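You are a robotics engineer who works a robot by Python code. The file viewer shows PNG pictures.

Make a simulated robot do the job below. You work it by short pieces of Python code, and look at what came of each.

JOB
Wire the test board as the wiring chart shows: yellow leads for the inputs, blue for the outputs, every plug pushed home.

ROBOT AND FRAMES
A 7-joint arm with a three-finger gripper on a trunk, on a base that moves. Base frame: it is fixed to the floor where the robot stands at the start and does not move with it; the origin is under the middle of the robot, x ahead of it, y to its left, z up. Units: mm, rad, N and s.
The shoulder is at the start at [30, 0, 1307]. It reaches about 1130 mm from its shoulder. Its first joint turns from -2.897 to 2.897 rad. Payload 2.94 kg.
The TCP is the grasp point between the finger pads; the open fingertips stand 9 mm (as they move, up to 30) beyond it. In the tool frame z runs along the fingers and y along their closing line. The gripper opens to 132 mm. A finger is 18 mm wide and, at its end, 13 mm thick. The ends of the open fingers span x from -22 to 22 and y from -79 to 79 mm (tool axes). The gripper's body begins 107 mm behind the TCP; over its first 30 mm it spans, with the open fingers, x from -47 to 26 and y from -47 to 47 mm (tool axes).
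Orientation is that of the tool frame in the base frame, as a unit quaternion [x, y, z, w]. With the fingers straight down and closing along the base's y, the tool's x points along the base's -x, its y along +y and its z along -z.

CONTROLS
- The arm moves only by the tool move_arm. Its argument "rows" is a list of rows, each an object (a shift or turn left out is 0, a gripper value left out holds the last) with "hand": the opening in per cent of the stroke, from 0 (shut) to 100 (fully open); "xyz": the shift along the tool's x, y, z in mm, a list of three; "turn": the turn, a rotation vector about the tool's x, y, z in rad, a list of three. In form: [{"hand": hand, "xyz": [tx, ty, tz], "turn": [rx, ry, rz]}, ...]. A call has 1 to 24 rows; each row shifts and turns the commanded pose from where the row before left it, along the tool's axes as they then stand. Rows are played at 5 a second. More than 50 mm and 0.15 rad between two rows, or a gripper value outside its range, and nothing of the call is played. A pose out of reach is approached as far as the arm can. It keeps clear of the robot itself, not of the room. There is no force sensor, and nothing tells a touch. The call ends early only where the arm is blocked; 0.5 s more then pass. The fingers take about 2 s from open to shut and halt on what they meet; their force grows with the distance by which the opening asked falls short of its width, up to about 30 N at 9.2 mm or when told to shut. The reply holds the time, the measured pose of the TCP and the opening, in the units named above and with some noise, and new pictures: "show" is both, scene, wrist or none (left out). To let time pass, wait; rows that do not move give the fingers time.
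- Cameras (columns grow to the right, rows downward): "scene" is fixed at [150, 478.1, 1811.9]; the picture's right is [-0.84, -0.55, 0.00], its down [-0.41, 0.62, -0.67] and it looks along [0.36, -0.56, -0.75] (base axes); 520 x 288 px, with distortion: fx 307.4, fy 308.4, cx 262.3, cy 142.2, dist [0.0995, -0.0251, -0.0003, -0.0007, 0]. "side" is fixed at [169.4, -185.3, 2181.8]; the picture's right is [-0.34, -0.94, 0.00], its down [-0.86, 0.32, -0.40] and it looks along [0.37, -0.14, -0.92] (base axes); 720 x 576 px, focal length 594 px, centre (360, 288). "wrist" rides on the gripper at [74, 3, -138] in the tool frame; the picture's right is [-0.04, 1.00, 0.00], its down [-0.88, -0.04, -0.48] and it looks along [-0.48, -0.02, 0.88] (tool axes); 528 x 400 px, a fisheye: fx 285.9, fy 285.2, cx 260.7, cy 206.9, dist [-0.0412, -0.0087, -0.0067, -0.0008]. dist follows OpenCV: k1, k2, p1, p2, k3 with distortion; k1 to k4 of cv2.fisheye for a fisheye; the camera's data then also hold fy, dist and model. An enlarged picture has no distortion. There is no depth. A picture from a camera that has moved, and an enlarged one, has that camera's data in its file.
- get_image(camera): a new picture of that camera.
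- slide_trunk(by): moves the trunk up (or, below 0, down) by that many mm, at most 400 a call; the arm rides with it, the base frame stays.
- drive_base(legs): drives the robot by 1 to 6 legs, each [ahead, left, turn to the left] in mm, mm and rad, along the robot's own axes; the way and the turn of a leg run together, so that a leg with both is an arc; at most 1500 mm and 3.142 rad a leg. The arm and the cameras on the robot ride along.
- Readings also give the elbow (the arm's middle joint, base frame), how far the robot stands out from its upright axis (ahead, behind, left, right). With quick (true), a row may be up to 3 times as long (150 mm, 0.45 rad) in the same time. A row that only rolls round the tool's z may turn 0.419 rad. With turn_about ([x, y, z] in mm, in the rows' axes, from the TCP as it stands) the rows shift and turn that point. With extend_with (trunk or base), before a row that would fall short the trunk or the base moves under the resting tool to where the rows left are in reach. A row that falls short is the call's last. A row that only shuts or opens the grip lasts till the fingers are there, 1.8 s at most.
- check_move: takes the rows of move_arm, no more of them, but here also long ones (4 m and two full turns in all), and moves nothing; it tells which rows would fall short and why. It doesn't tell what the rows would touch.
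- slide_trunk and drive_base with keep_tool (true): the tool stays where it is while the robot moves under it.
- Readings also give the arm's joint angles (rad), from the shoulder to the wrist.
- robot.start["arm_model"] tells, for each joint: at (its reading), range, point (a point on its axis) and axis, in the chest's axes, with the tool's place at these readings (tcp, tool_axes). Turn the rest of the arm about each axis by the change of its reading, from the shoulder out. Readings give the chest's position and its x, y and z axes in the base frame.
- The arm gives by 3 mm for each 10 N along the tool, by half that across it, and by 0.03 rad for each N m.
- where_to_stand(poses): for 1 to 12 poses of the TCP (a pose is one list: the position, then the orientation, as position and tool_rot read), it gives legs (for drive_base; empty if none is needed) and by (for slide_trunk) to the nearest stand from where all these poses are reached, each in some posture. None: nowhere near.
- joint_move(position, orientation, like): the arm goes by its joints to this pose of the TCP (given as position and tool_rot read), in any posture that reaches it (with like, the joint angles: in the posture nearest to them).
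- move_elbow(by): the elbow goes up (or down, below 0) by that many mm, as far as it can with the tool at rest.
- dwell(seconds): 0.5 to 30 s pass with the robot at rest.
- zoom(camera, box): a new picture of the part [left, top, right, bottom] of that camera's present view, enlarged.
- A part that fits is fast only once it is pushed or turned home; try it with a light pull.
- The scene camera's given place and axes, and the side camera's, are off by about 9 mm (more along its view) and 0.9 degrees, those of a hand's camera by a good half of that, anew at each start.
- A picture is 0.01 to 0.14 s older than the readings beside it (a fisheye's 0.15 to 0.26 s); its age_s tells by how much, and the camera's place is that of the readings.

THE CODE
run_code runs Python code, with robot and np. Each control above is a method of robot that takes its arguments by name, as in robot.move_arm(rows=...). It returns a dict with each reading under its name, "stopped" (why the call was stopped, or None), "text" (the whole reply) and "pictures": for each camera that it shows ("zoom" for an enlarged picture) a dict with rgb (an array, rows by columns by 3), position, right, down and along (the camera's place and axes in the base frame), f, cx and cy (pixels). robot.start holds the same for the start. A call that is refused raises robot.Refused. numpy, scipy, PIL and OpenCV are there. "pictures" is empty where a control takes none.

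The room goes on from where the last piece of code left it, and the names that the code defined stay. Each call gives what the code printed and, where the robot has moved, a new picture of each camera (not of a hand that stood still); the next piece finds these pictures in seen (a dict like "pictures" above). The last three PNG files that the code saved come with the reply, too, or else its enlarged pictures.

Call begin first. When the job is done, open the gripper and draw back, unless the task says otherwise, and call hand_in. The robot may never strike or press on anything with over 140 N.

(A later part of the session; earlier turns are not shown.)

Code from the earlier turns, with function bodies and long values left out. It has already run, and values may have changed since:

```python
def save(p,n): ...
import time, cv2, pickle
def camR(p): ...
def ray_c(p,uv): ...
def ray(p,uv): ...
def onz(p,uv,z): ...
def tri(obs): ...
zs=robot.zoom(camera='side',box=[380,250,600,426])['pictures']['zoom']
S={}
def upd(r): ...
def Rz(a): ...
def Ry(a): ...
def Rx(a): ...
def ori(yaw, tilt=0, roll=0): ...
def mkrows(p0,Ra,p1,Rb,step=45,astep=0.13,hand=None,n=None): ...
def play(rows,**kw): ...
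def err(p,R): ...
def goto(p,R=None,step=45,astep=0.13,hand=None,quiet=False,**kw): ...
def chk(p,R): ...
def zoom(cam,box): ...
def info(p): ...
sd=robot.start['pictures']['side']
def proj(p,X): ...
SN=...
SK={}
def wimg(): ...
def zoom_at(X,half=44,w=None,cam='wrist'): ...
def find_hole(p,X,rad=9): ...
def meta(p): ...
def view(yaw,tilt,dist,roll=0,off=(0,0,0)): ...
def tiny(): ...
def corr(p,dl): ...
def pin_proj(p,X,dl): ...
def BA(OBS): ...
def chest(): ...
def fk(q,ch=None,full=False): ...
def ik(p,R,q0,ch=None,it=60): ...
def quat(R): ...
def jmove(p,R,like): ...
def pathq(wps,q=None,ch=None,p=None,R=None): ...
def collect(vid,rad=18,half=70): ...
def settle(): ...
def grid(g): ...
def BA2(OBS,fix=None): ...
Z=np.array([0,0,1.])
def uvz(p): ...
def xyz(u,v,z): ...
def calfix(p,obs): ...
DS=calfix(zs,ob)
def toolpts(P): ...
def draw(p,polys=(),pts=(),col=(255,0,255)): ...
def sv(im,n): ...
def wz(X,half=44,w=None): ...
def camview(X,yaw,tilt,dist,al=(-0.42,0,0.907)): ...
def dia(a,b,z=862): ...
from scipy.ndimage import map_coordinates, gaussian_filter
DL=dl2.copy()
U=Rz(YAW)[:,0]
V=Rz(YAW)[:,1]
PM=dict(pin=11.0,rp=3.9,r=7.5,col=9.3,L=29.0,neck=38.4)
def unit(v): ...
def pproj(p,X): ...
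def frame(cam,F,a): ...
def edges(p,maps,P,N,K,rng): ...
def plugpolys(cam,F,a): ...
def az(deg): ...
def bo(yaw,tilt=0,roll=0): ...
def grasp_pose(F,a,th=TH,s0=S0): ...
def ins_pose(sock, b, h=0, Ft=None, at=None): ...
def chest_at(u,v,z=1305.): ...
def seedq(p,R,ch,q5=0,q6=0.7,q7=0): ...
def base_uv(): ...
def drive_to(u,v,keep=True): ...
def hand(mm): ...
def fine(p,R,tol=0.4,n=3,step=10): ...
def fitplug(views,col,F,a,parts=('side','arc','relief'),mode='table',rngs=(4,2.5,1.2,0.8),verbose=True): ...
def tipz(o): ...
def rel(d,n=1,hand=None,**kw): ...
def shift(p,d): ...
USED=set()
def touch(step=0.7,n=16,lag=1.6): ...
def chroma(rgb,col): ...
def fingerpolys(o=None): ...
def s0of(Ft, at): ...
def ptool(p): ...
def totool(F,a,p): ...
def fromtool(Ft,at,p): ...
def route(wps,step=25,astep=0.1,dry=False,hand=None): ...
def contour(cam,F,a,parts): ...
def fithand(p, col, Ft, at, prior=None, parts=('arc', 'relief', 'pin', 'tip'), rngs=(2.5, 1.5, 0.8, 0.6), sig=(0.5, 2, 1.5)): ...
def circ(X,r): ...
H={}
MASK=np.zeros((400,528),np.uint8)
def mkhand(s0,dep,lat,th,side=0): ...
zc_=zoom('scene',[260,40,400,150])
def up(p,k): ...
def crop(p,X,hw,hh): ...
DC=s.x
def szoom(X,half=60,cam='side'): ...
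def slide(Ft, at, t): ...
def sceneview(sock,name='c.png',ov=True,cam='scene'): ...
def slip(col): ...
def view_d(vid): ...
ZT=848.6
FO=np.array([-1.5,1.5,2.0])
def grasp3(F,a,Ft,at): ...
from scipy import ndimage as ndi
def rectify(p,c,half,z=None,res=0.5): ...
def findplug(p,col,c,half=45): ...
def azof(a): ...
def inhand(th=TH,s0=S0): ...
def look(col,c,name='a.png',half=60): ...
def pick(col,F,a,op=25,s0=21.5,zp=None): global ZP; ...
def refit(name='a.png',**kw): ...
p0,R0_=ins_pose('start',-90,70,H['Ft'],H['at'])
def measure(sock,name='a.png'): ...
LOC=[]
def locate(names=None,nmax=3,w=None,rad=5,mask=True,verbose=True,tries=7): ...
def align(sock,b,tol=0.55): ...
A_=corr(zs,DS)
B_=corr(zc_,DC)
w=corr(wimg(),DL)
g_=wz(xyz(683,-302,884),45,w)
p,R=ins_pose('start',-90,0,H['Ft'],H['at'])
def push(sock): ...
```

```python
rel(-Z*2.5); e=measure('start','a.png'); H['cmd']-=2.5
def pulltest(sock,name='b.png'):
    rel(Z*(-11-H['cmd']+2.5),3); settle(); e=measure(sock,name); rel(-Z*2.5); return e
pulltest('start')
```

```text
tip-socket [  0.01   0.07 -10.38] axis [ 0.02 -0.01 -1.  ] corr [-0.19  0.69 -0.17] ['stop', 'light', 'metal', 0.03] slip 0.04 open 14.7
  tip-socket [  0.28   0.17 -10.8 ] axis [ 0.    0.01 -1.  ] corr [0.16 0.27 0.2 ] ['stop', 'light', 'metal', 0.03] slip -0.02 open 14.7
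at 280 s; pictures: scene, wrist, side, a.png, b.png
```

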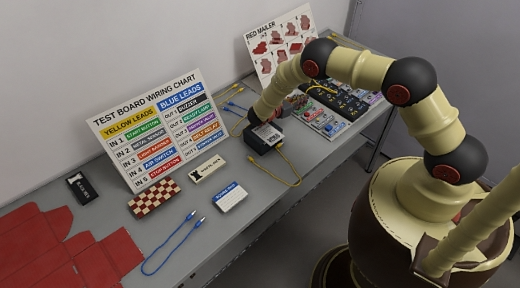

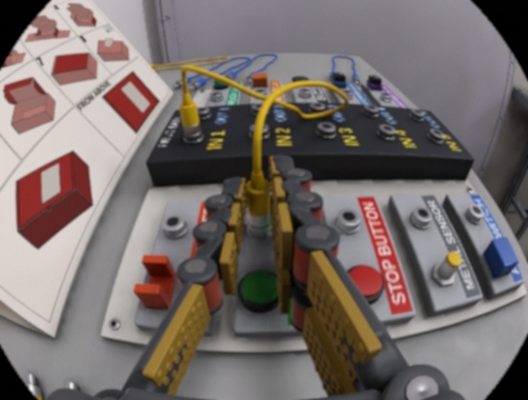

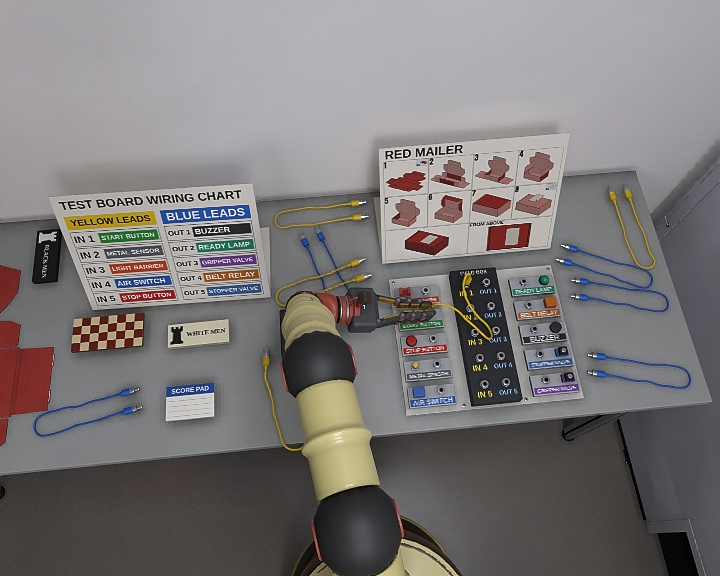

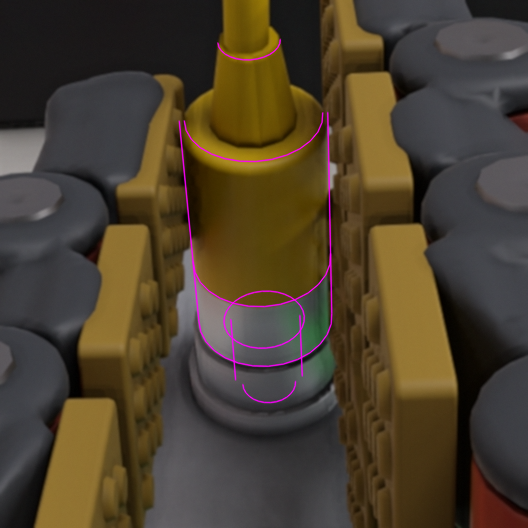

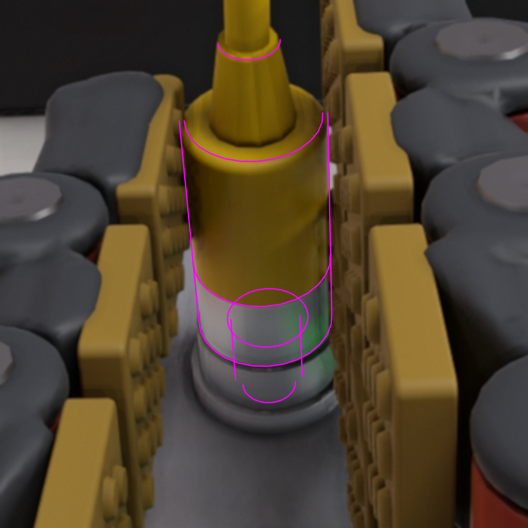

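```python
def seatcheck(sock,col,name=None,w=None,d=None):
    w=w or corr(wimg(),DL); d=locate(w=w,verbose=False) if d is None else d
    b=shift(wz(SK[sock]+Z*12,max(25,286*30/np.linalg.norm(SK[sock]-w['position'])),w),d)
    mp=(gaussian_filter(chroma(b['rgb'],col),0.7),None); P,N,K=contour(b['position'],SK[sock],-Z,('arc',)); P,N,K=P[3:-3],N[3:-3],K[3:-3]
    xy,dd,ok,sc_=edges(b,mp,P,N,K,4); g=-float(np.median((((xy-pproj(b,P))*dd).sum(1)/sc_)[ok]))
    print(sock,'collar gap %.2f'%g,LOC)
    if name: save(b,name)
    return g
def release(sock,back=55,op=28):
    upd(robot.move_arm(rows=[{'hand':hand(op)}])); USED.add(sock); rel(Z*2); rel(-S['R'][:,2]*back,4); settle()
    return seatcheck(sock,H['col'],'c.png')
release('start'); seatcheck('in1','y','b.png')
```

```text
start collar gap 0.21 ['stop', 'light', 'air', 0.15]
in1 collar gap -0.49 ['stop', 'light', 'air', 0.15]
at 283 s; pictures: scene, wrist, side, c.png, b.png
```

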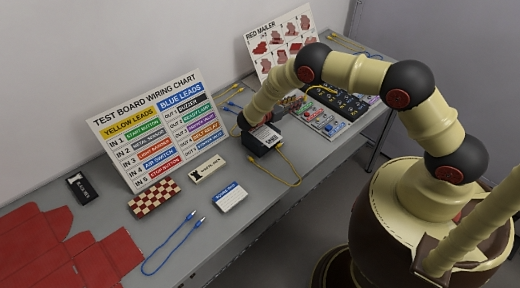

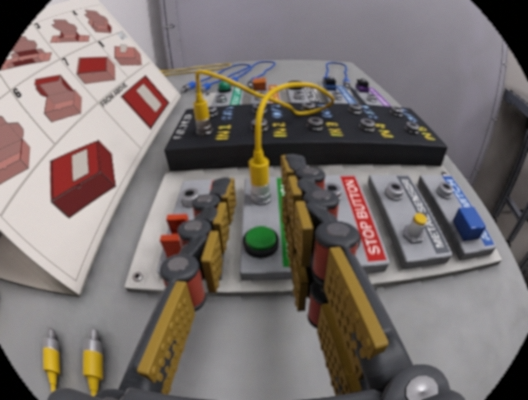

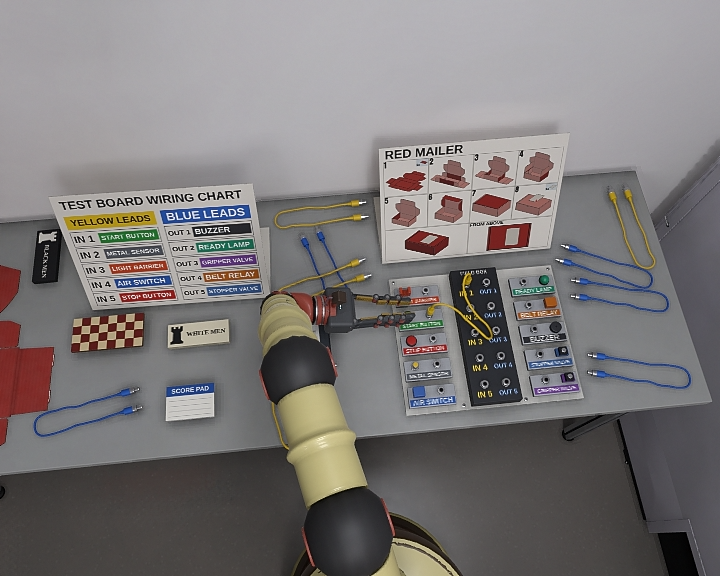

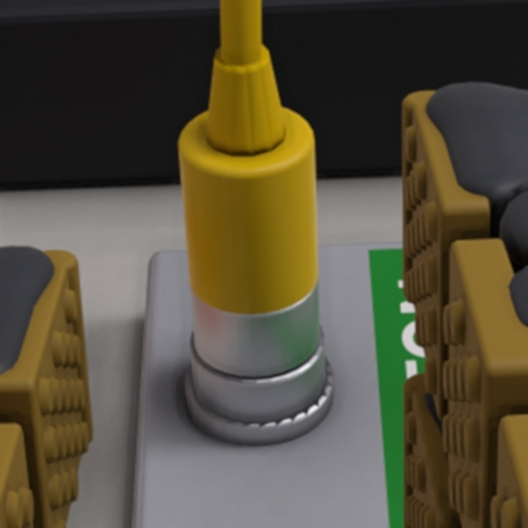

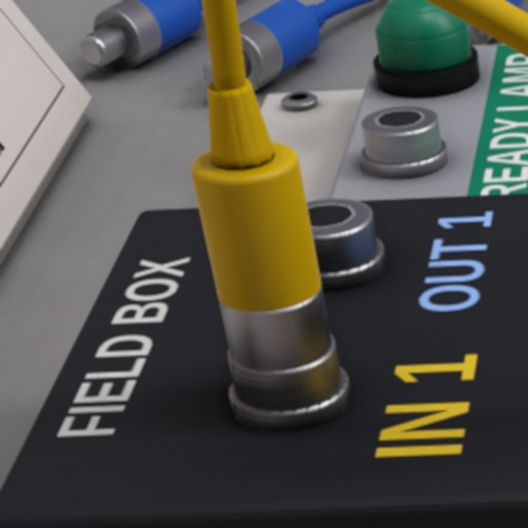

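```python
route([(S['p']+xyz(0,20,100),S['R']),(xyz(560,-120,1120),bo(60,-20)),(xyz(430,-100,1150),bo(0,0))],step=40,astep=0.14); settle()
def cmask(p,col):
    f=p['rgb'].astype(np.float32); ch=chroma(p['rgb'],col)
    if col=='y': return (ch>30)&(ch>0.55*f.max(2))&(f[...,1]>0.66*f[...,0])&(f[...,1]<1.0*f[...,0])
    return (ch>40)&(ch>0.55*f.max(2))
def carve(views,col,ur,vr,zr,st=3):
    g=np.stack(np.meshgrid(np.arange(*ur,st),np.arange(*vr,st),np.arange(*zr,st),indexing='ij'),-1).reshape(-1,3).astype(float); P=g[:,:1]*U+g[:,1:2]*V+g[:,2:]*Z
    for p in views:
        m=ndi.binary_dilation(cmask(p,col),iterations=1); uv=np.round(pproj(p,P)).astype(int); Hh,W=m.shape
        ok=(uv[:,0]>=0)&(uv[:,0]<W)&(uv[:,1]>=0)&(uv[:,1]<Hh); k=np.zeros(len(P),bool); k[ok]=m[uv[ok,1],uv[ok,0]]; P=P[k]
    return uvz(P)
def plot3(clouds,name):
    im=np.full((520,760,3),255,np.uint8); f=lambda u,v:(int((-v-130)*0.9*1.1),int((860-u)*1.1)); 
    for n in SN: u,v,z=uvz(SK[n]); cv2.circle(im,f(u,v),6,(0,0,0),-1 if n in USED else 1)
    for c in clouds:
        for u,v,z in c[np.argsort(c[:,2])]: cv2.circle(im,f(u,v),2,tuple(int(x) for x in cv2.applyColorMap(np.uint8([[np.clip((z-870)/200*255,0,255)]]),cv2.COLORMAP_JET)[0,0][::-1]),-1)
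    for i,z in enumerate(range(870,1071,25)): cv2.putText(im,str(z),(715,500-i*20),0,0.45,tuple(int(x) for x in cv2.applyColorMap(np.uint8([[(z-870)/200*255]]),cv2.COLORMAP_JET)[0,0][::-1]),2)
    sv(im,name)
s1=szoom(xyz(660,-420,950),90); s2=szoom(xyz(660,-420,950),55,'scene'); save(s1,'a.png'); save(s2,'b.png')
c=carve([s1,s2],'y',(560,800),(-520,-310),(905,1080)); plot3([c],'c.png'); print(len(c),c[np.argmin(c[:,0])])
```

```text
path: ik err 0.0000 margins [2.77 1.06 1.01 0.64 1.62 0.48 2.3 ] min|q6| 0.98 end [ 0.09 -0.41  0.65  1.92  0.    0.98  0.16]
at [ 427.63 -102.04 1155.1 ] err [ 2.37  2.04 -5.1 ] [-1.01  0.24 -0.04] open 27.7 q [ 0.1  -0.4   0.62  1.93  0.02  0.99  0.14]
1317 [ 575. -412.  962.]
at 289 s; pictures: scene, wrist, side, a.png, b.png, c.png
```

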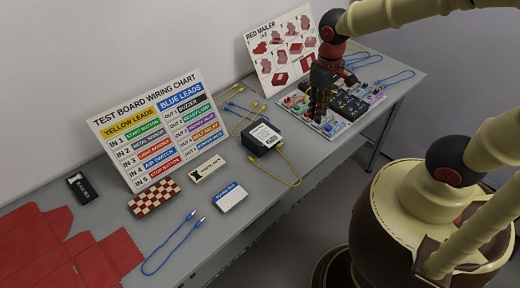

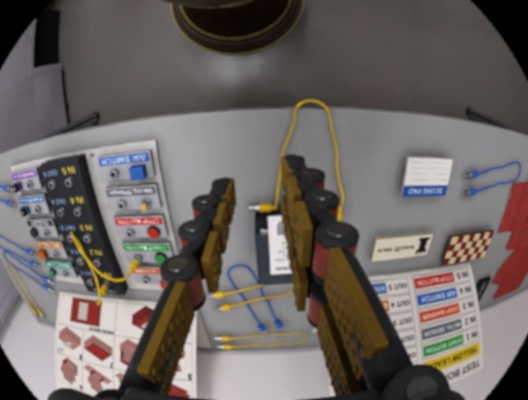

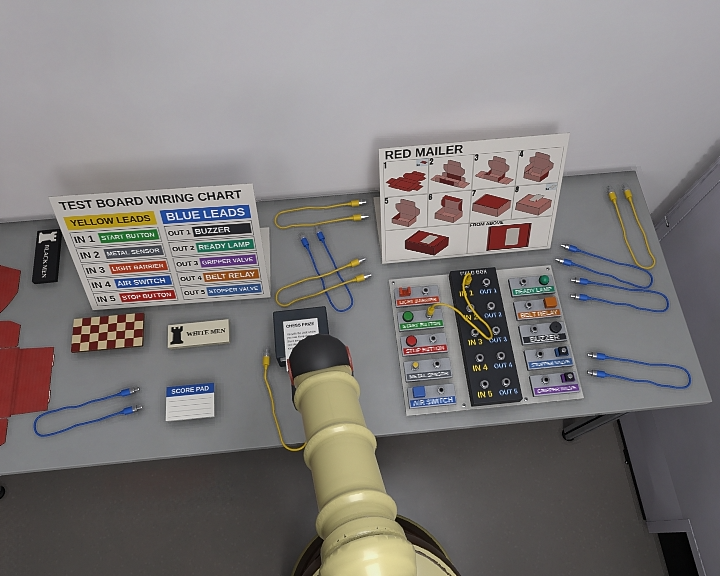

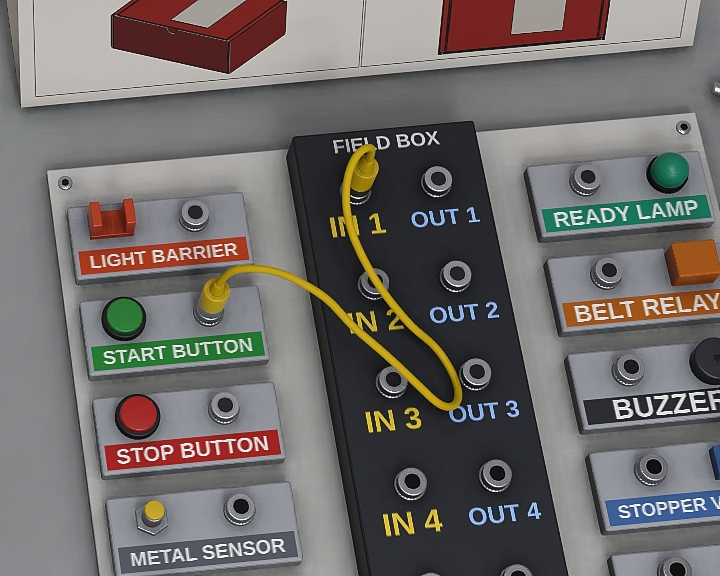

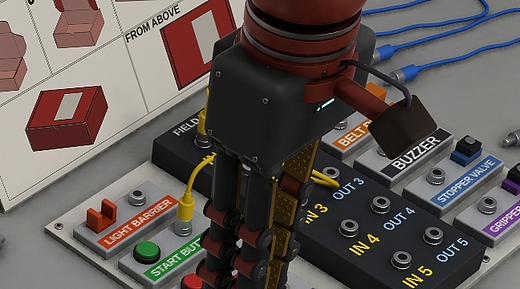

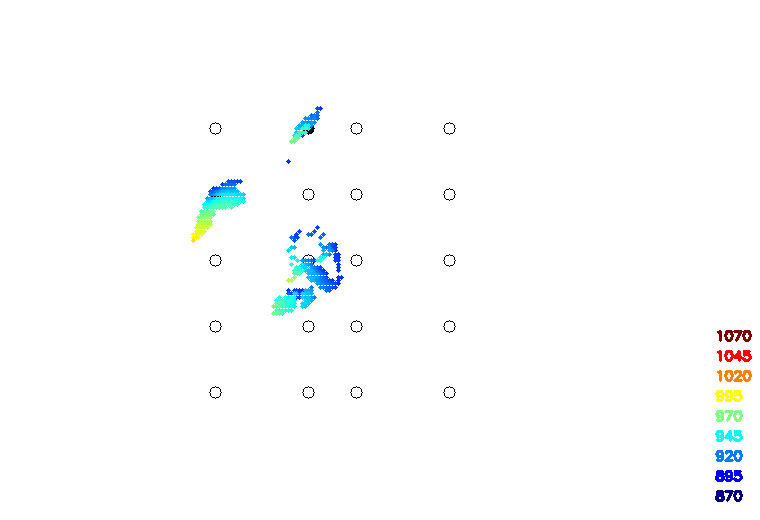

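```python
route([(xyz(430,-420,1250),bo(0,0))],step=45); settle()
s1=szoom(xyz(660,-60,890),60); s2=szoom(xyz(660,-60,890),43,'scene'); save(s1,'a.png'); save(s2,'b.png')
w=corr(wimg(),DL)
old=cv2.resize(sd['rgb'][295:380,262:352],None,fx=4,fy=4,interpolation=cv2.INTER_CUBIC); new=cv2.resize(robot.get_image(camera='side')['pictures']['side']['rgb'][295:380,262:352],None,fx=4,fy=4,interpolation=cv2.INTER_CUBIC)
sv(np.hstack([old,new]),'c.png')
```

```text
path: ik err 0.0000 margins [2.   1.05 0.95 0.64 2.84 0.78 2.39] min|q6| 1.02 end [ 0.87 -0.22  0.49  1.65  0.    1.22 -0.61]
at [ 433.97 -421.84 1247.8 ] err [-3.97  1.84  2.2 ] [-0.11  0.01 -0.29] open 27.7 q [ 0.86 -0.22  0.48  1.66  0.    1.22 -0.62]
at 292 s; pictures: scene, wrist, side, a.png, b.png, c.png
```

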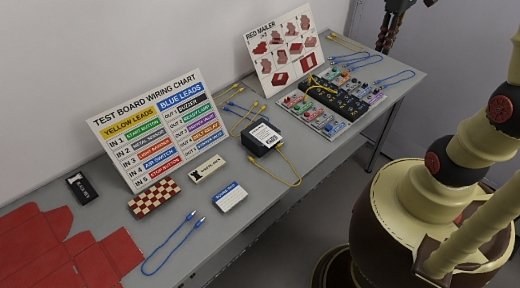

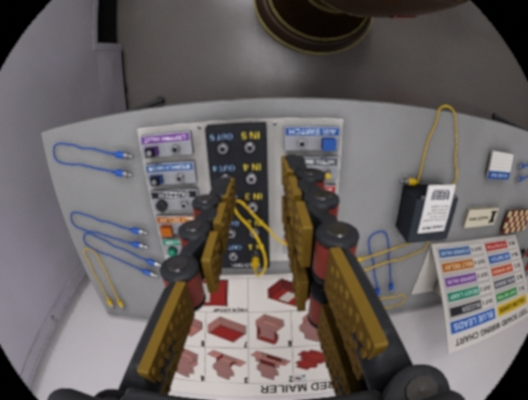

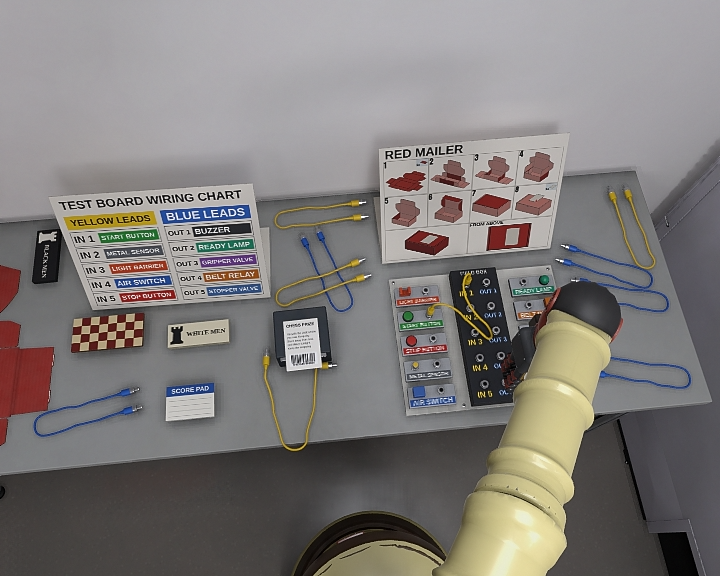

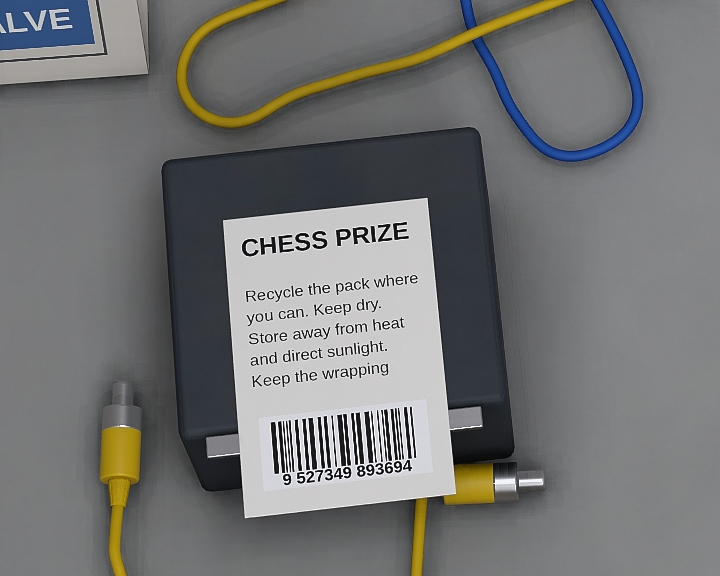

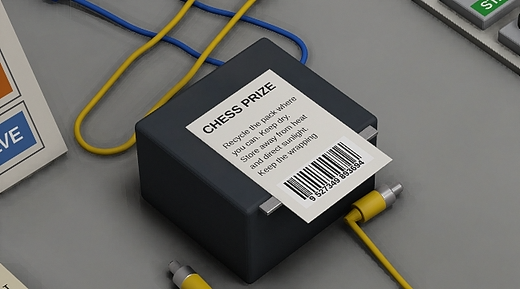

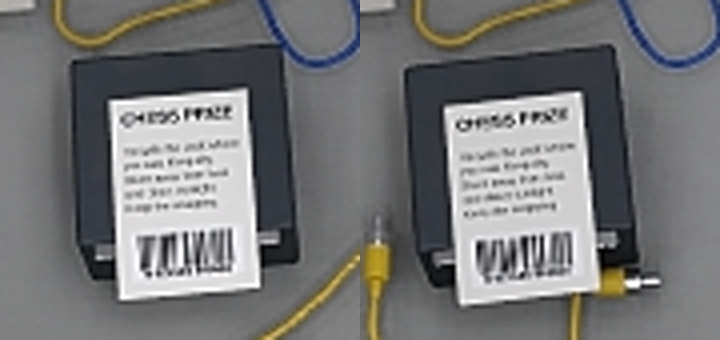

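```python
for n,a,b in [('lblTL',(223,220),(186,124)),('lblTR',(428,198),(268,68)),('lblBL',(245,518),(307,222)),('lblBR',(456,493),(391,160)),('boxBL',(163,162),(135,124)),('boxBR',(476,128),(263,38))]:
    X,e=tri([(s1,a),(s2,b)]); print(n,uvz(X),np.round(e,1))
p,R=ins_pose('start',-90,0,H['Ft'],H['at'])
for t in (-107,-155,-198,-230,-268): print(t,uvz(p+R@[0,0,t]))
print(uvz(p+R@[-47,0,-118]),uvz(p+R@[-47,0,-155]))
```

```text
lblTL [678.37 -13.15 928.53] [0.5 0.5]
lblTR [681.29 -88.9  925.33] [0.9 0.9]
lblBL [565.74 -15.08 925.39] [0.8 0.8]
lblBR [567.84 -91.05 923.65] [0.6 0.6]
boxBL [705.1    8.38 923.69] [0.2 0.2]
boxBR [ 708.74 -108.92  920.77] [0.4 0.4]
-107 [ 684.22 -218.44  935.85]
-155 [ 684.21 -172.03  948.09]
-198 [ 684.2  -130.45  959.05]
-230 [684.19 -99.51 967.21]
-268 [684.19 -62.76 976.89]
[ 684.26 -195.83  893.21] [ 684.25 -160.05  902.64]
at 292 s; pictures: none, as the robot has not moved
```

```python
s1=szoom(xyz(660,-420,950),90); s2=szoom(xyz(660,-420,950),55,'scene'); save(s2,'b.png'); w1=wz(xyz(660,-420,950),70)
c=carve([s1,s2,w1],'y',(560,800),(-520,-310),(905,1080),2); plot3([c],'c.png'); print(len(c),c[np.argmin(c[:,0])],c[np.argmax(c[:,2])])
```

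```text
6129 [ 580. -424.  941.] [ 626. -316. 1051.]
at 292 s; pictures: b.png, c.png
```

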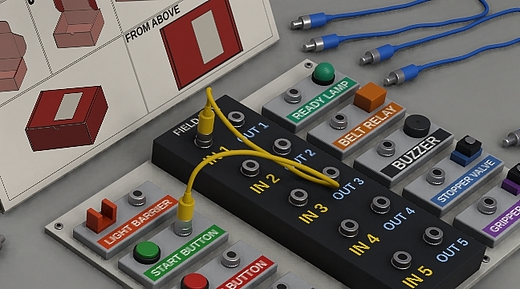

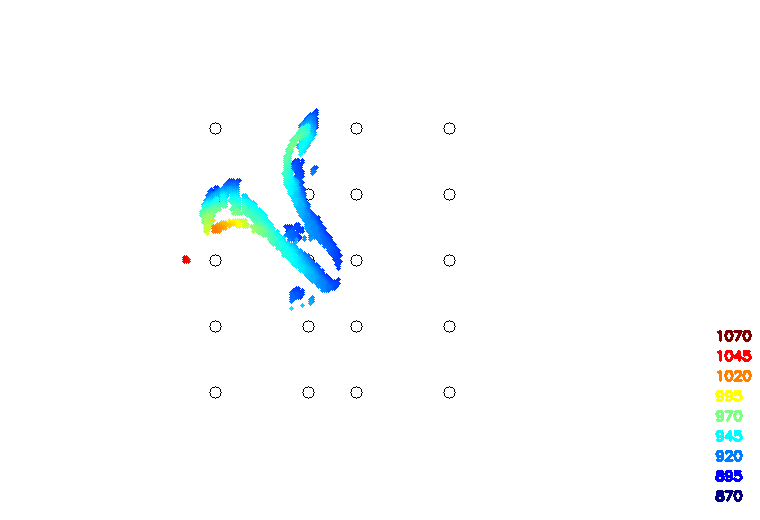

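```python
route([(xyz(520,-100,1150),bo(0,0)),(xyz(545,35,1010),bo(0,10))],step=45,hand=hand(40)); settle()
F,a_=look('y',(600,35))
w=corr(wimg(),DL); im,P=rectify(wz(xyz(590,-20,ZT),110,w),(590,-20),100,ZT,0.4); sv(im,'b.png')
```

```text
path: ik err 0.0000 margins [2.07 1.2  0.9  0.8  2.73 0.81 2.45] min|q6| 0.56 end [-0.17 -0.02  0.76  1.68 -0.13  0.56  0.53]
at [ 548.01   38.32 1007.8 ] err [-3.01 -3.32  2.2 ] [ 0.43 -0.33  0.28] open 39.6 q [-0.17 -0.01  0.73  1.69 -0.14  0.57  0.54]
fit [631.32  34.44 856.  ] az -4.4 el 0.0 n 44 med res 0.03
at 296 s; pictures: scene, wrist, side, a.png, b.png
```

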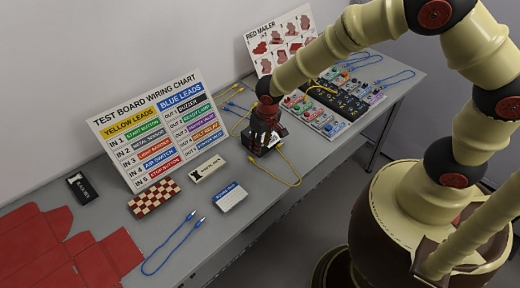

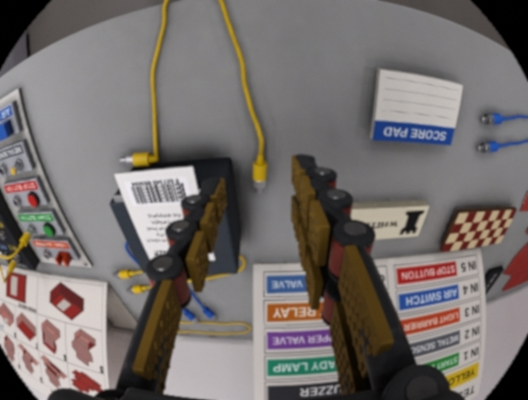

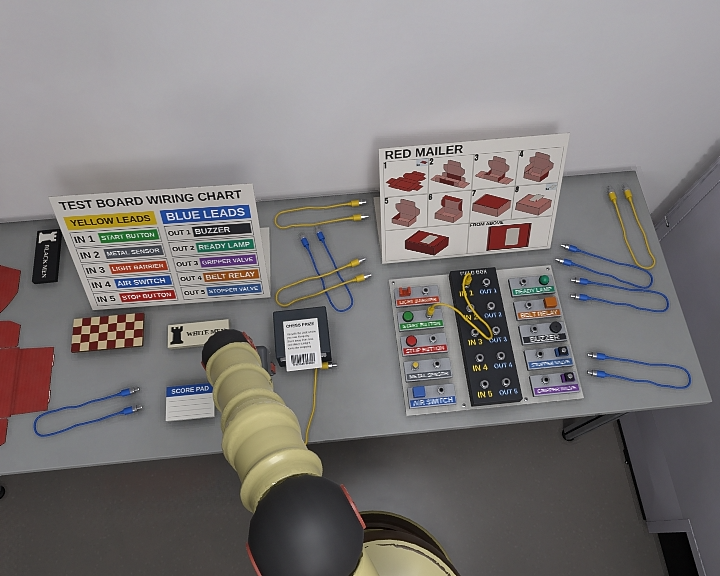

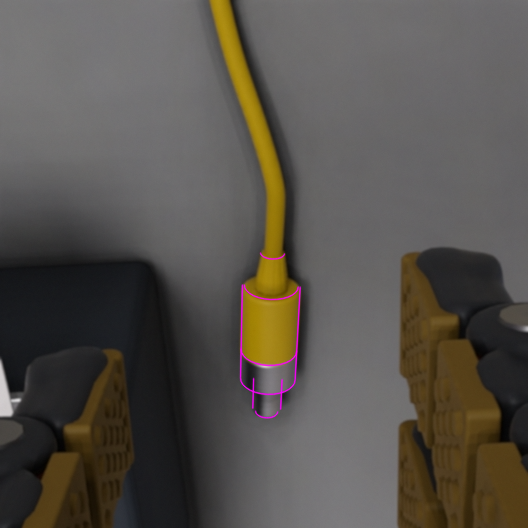

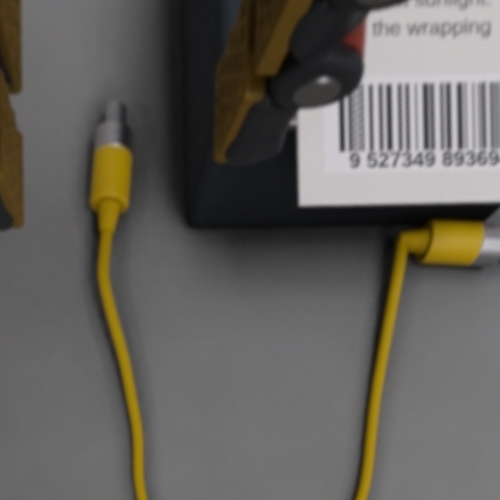

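```python
def cablepose(X,yaw,o=12):
    R=bo(yaw,0); return np.array([X[0],X[1],ZT])-R@(FO+[0,0,tipz(o)]),R
p,R=cablepose(xyz(545,31,0),11)
goto(p+Z*70,R,hand=hand(14)); goto(p+Z*12,R,step=15); settle(); b=wz(toolpts([0,0,32])[0],44); sv(draw(b,fingerpolys()),'a.png')
im,P=rectify(b,(545,31),30,ZT+2,0.25); m=cmask({'rgb':im},'y'); Xc=P[m]; c=Xc[np.argmin(np.abs(uvz(Xc)[:,0]-545))]; sel=Xc[np.abs(uvz(Xc)[:,0]-548)<12]; c=sel.mean(0); print(uvz(c),len(sel))
```

```text
at [ 531.9 -104.9  949.3] err [ 2.51  0.02 -0.19] [-0.11  0.23 -0.09] open 13.8 q [-0.12  0.15  0.74  1.61  0.    0.63  0.18]
at [ 533.9 -107.9  892.9] err [ 0.51  3.02 -1.79] [ 0.11 -0.12  0.03] open 13.8 q [-0.12  0.25  0.78  1.57  0.    0.54  0.18]
[549.36  35.4  850.6 ] 4544
at 300 s; pictures: scene, wrist, side, a.png
```

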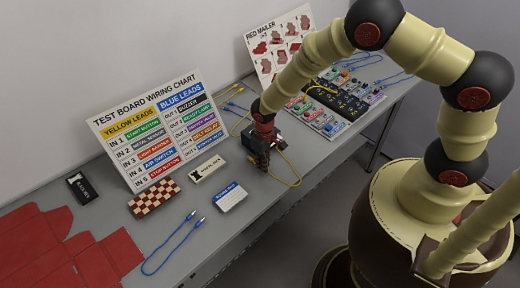

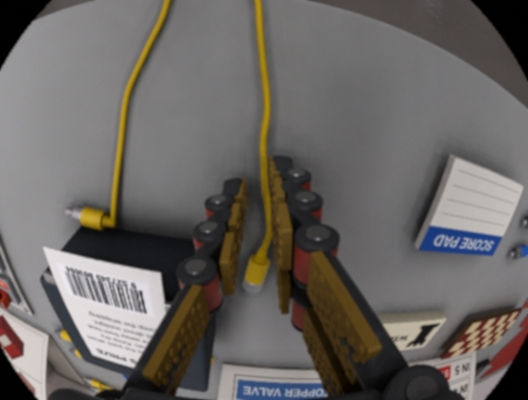

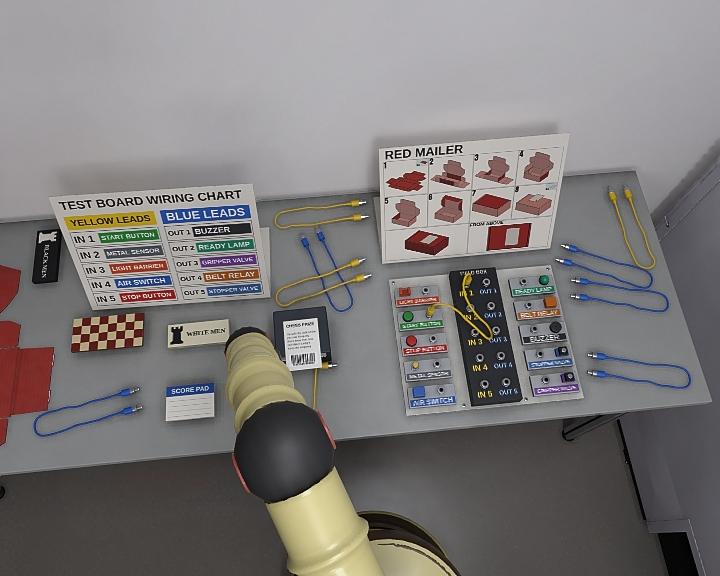

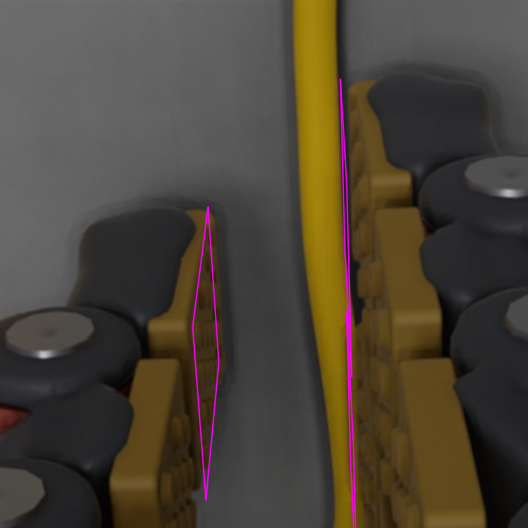

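```python
rel(S['R'][:,1]*4.5); rel(Z*(p[2]-1.5-S['p'][2]),3); upd(robot.move_arm(rows=[{'hand':0}])); settle(); print(S['o'],S['p'][2])
rel(Z*8); print(S['o']); rel(xyz(-25,50,0),6); rel(xyz(10,0,-4),2); save(wz(toolpts([0,0,32])[0],80),'b.png')
upd(robot.move_arm(rows=[{'hand':hand(25)}])); goto(xyz(540,70,1000),bo(0,10),hand=hand(40)); settle(); F,a_=look('y',(600,65))
```

```text
3.3 878.3
3.3
at [ 538.1  -65.9 1000.1] err [ 2.59  1.47 -0.1 ] [-0.43  0.12  0.09] open 39.7 q [-0.23  0.02  0.74  1.69 -0.14  0.54  0.61]
fit [615.07  69.04 856.  ] az -24.4 el 0.0 n 44 med res 0.04
at 309 s; pictures: scene, wrist, side, b.png, a.png
```

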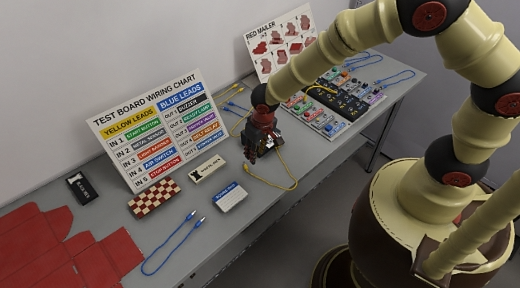

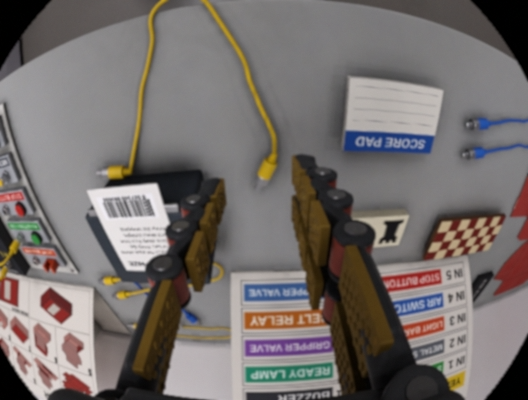

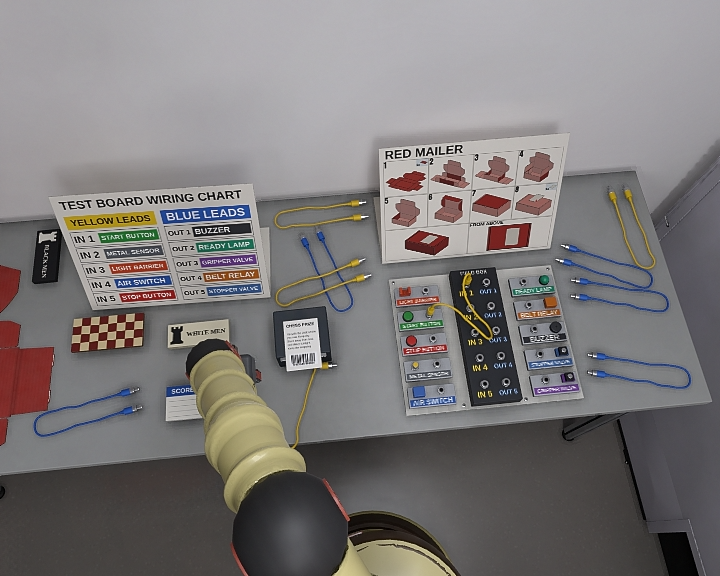

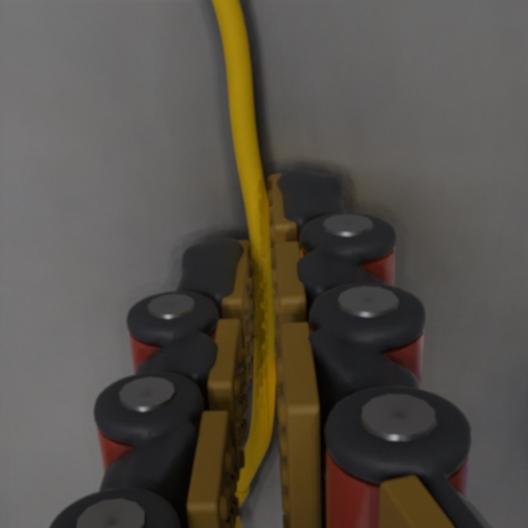

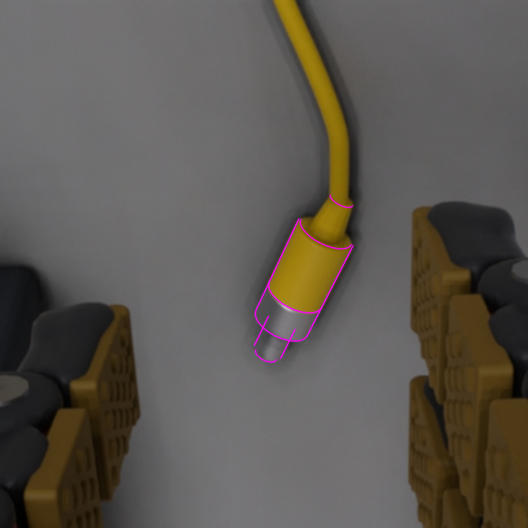

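```python
pick('y',F,a_)
route([(xyz(540,50,990),bo(-40,10)),(xyz(470,-60,1080),bo(-80,-10)),(xyz(455,-190,1150),bo(-105,-25)),(xyz(455,-230,1200),bo(-110,-30))],step=20); settle()
save(szoom(xyz(520,-150,950),75,'scene'),'c.png')
```

```text
fit [614.83  69.46 856.  ] az -24.5 el 0.0 n 44 med res 0.07
fit [614.15  69.6  856.  ] az -24.0 el 0.0 n 44 med res 0.07
fit [615.2   68.97 856.  ] az -23.9 el 0.0 n 44 med res 0.06
before closing [22.27  1.72 -0.07] z 885.1
opening 14.8
hand: s0,depth,lat [22.73  3.49 -0.26] theta 15.2 side -0.2 n 37 med 0.06
path: ik err 0.0000 margins [2.09 1.12 0.83 0.68 2.3  0.83 1.61] min|q6| 0.55 end [ 0.77 -0.34  0.63  1.83  0.57  1.18  1.14]
at [ 453.47 -230.84 1198.3 ] err [1.53 0.84 1.7 ] [ 0.01  0.31 -0.05] open 14.8 q [ 0.77 -0.35  0.62  1.85  0.57  1.17  1.14]
at 324 s; pictures: scene, wrist, side, a.png, b.png, c.png
```

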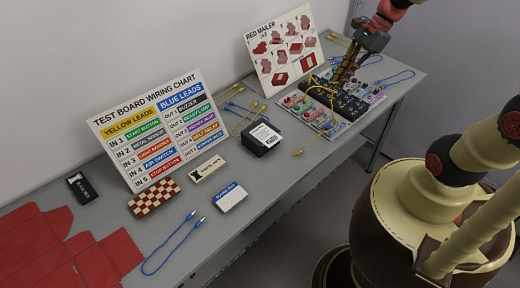

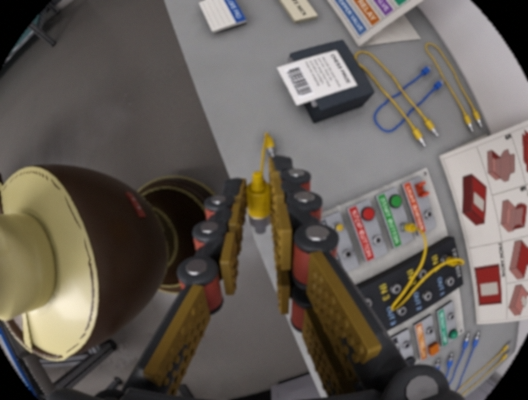

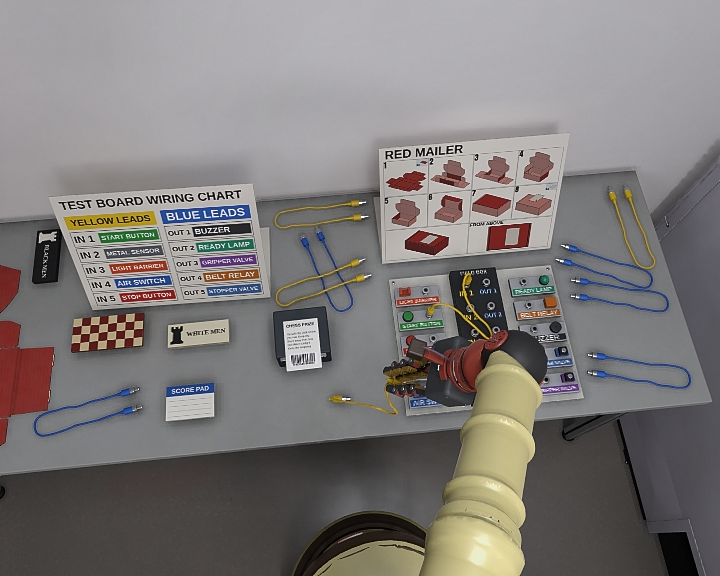

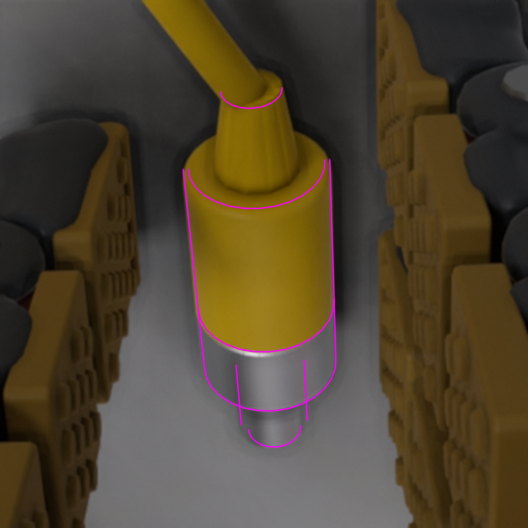

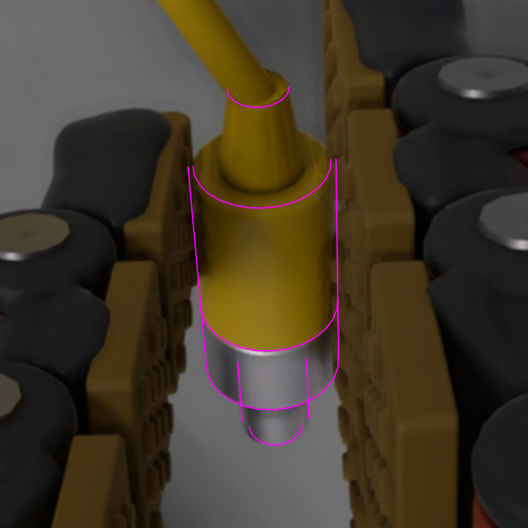

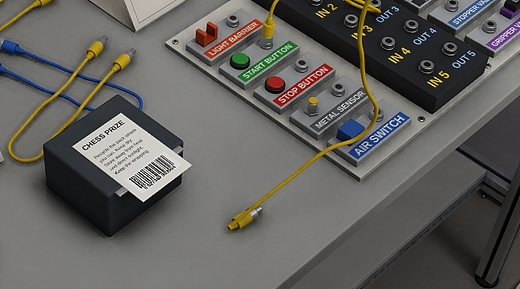

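```python
wps=[(xyz(510,-290,1100),bo(-140,-50)),ins_pose('metal',0,55,H['Ft'],H['at'])]
route(wps,step=20); settle(); refit('a.png'); save(szoom(xyz(560,-270,880),100),'b.png')
```

```text
path: ik err 0.0000 margins [1.83 1.13 0.13 0.69 0.46 0.82 1.9 ] min|q6| 0.92 end [ 0.96 -0.21  1.52  1.67  2.4   1.18  0.11]
at [ 538.63 -347.02  964.2 ] err [-1.43  0.37  0.78] [-0.31 -0.15  0.09] open 14.3 q [ 0.95 -0.2   1.44  1.74  2.41  1.19  0.1 ]
hand: s0,depth,lat [22.41  3.5  -0.43] theta 13.0 side -0.8 n 38 med 0.07
at 330 s; pictures: scene, wrist, side, a.png, b.png
```

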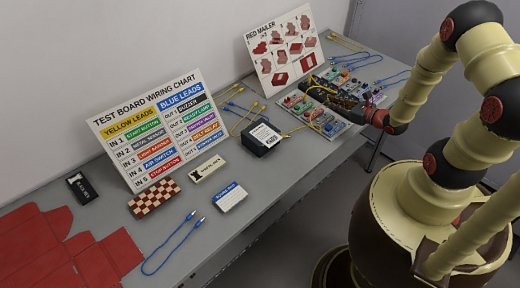

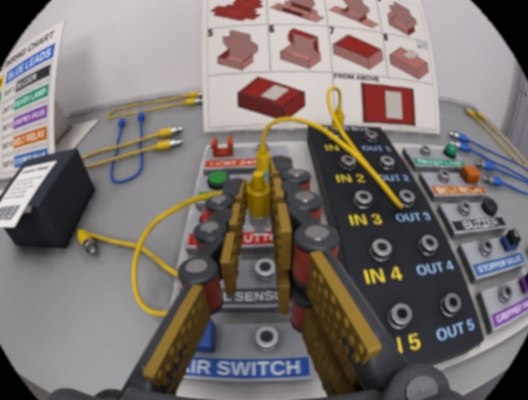

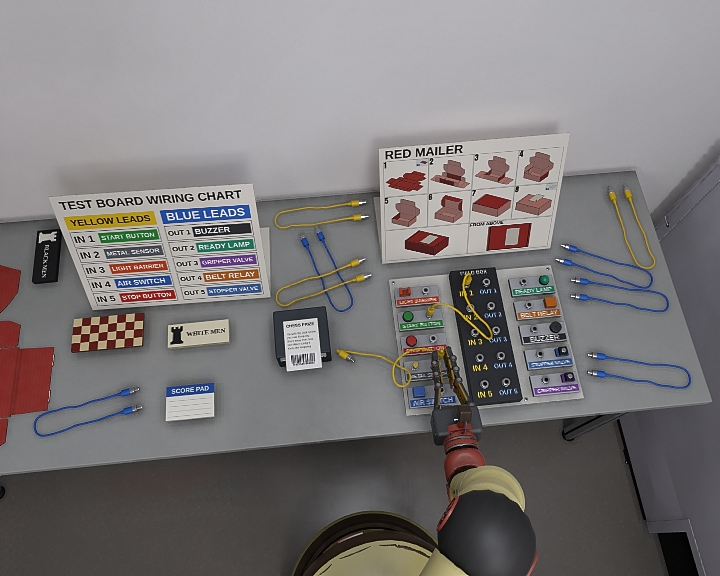

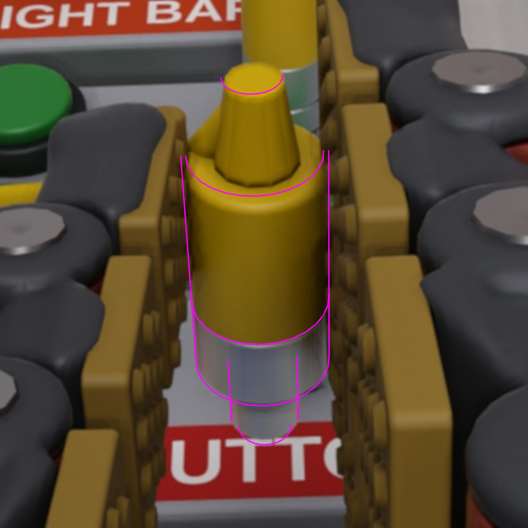

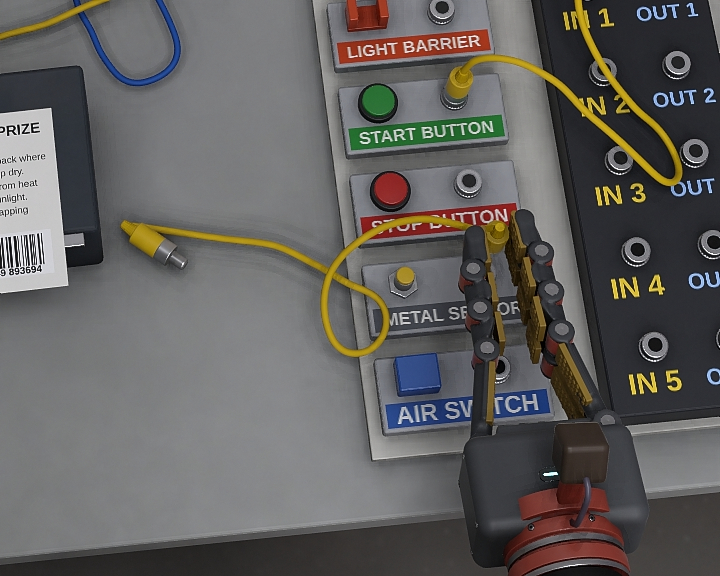

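```python
align('metal',0); sceneview('metal','b.png'); sceneview('metal','c.png',cam='side')
```

```text
tip-socket [-1.32  1.84  9.46] axis [-0. -0. -1.] corr [-0.93 -0.07 -0.18] ['air', 'out5', 'in3', 0.06] slip -0.02 open 14.3
  tip-socket [0.2  0.01 2.53] axis [-0. -0. -1.] corr [-1.42  0.18 -0.25] ['air', 'out5', 'in3', 0.07] slip -0.02 open 14.3
at 333 s; pictures: scene, wrist, side, a.png, b.png, c.png
```

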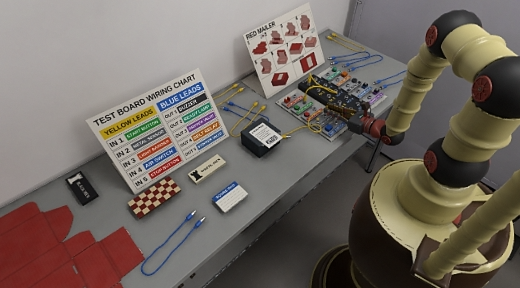

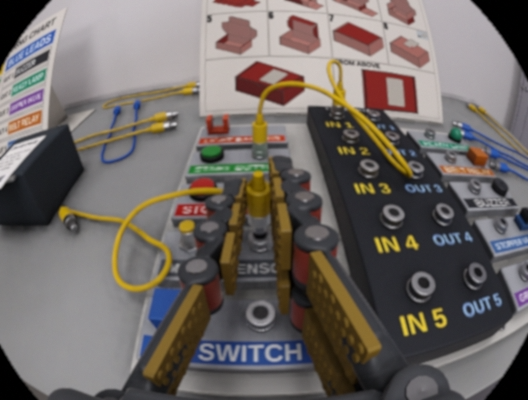

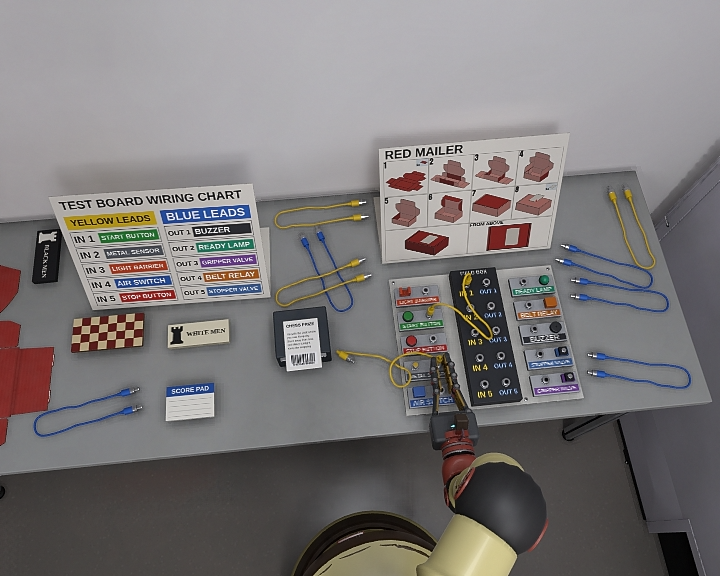

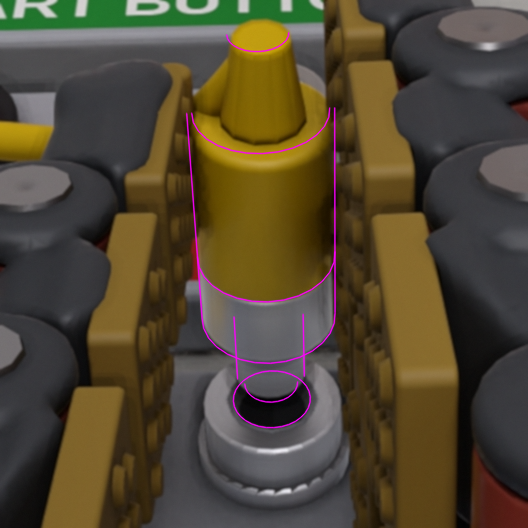

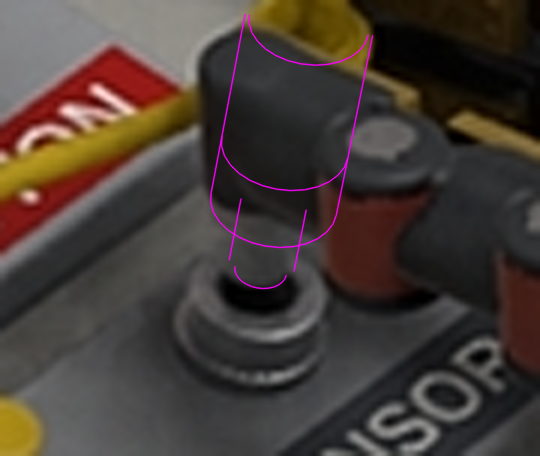

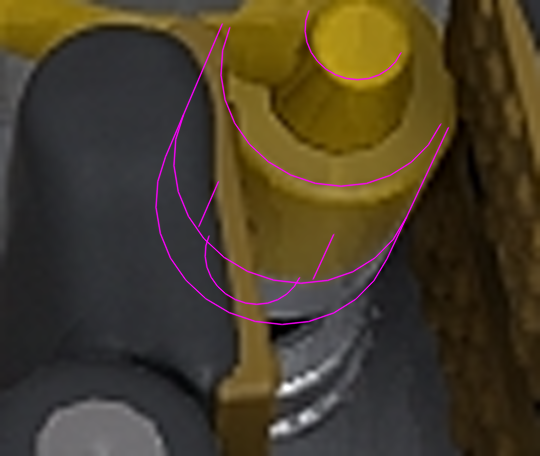

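```python
def seat(sock):
    ok=push(sock)
    if not ok: print('not seated'); return False
    e=pulltest(sock,None)
    if e[2]>-10: print('came out'); return False
    release(sock); return True
print(seat('metal'))
```

```text
tip-socket [ 2.11 -1.33 -0.93] axis [ 0.02 -0.01 -1.  ] corr [-0.76  0.68 -2.3 ] ['air', 'out5', 'in4', 0.08] slip -0.09 open 14.3
NOT ENTERED
not seated
False
at 334 s; pictures: scene, wrist, side, a.png
```

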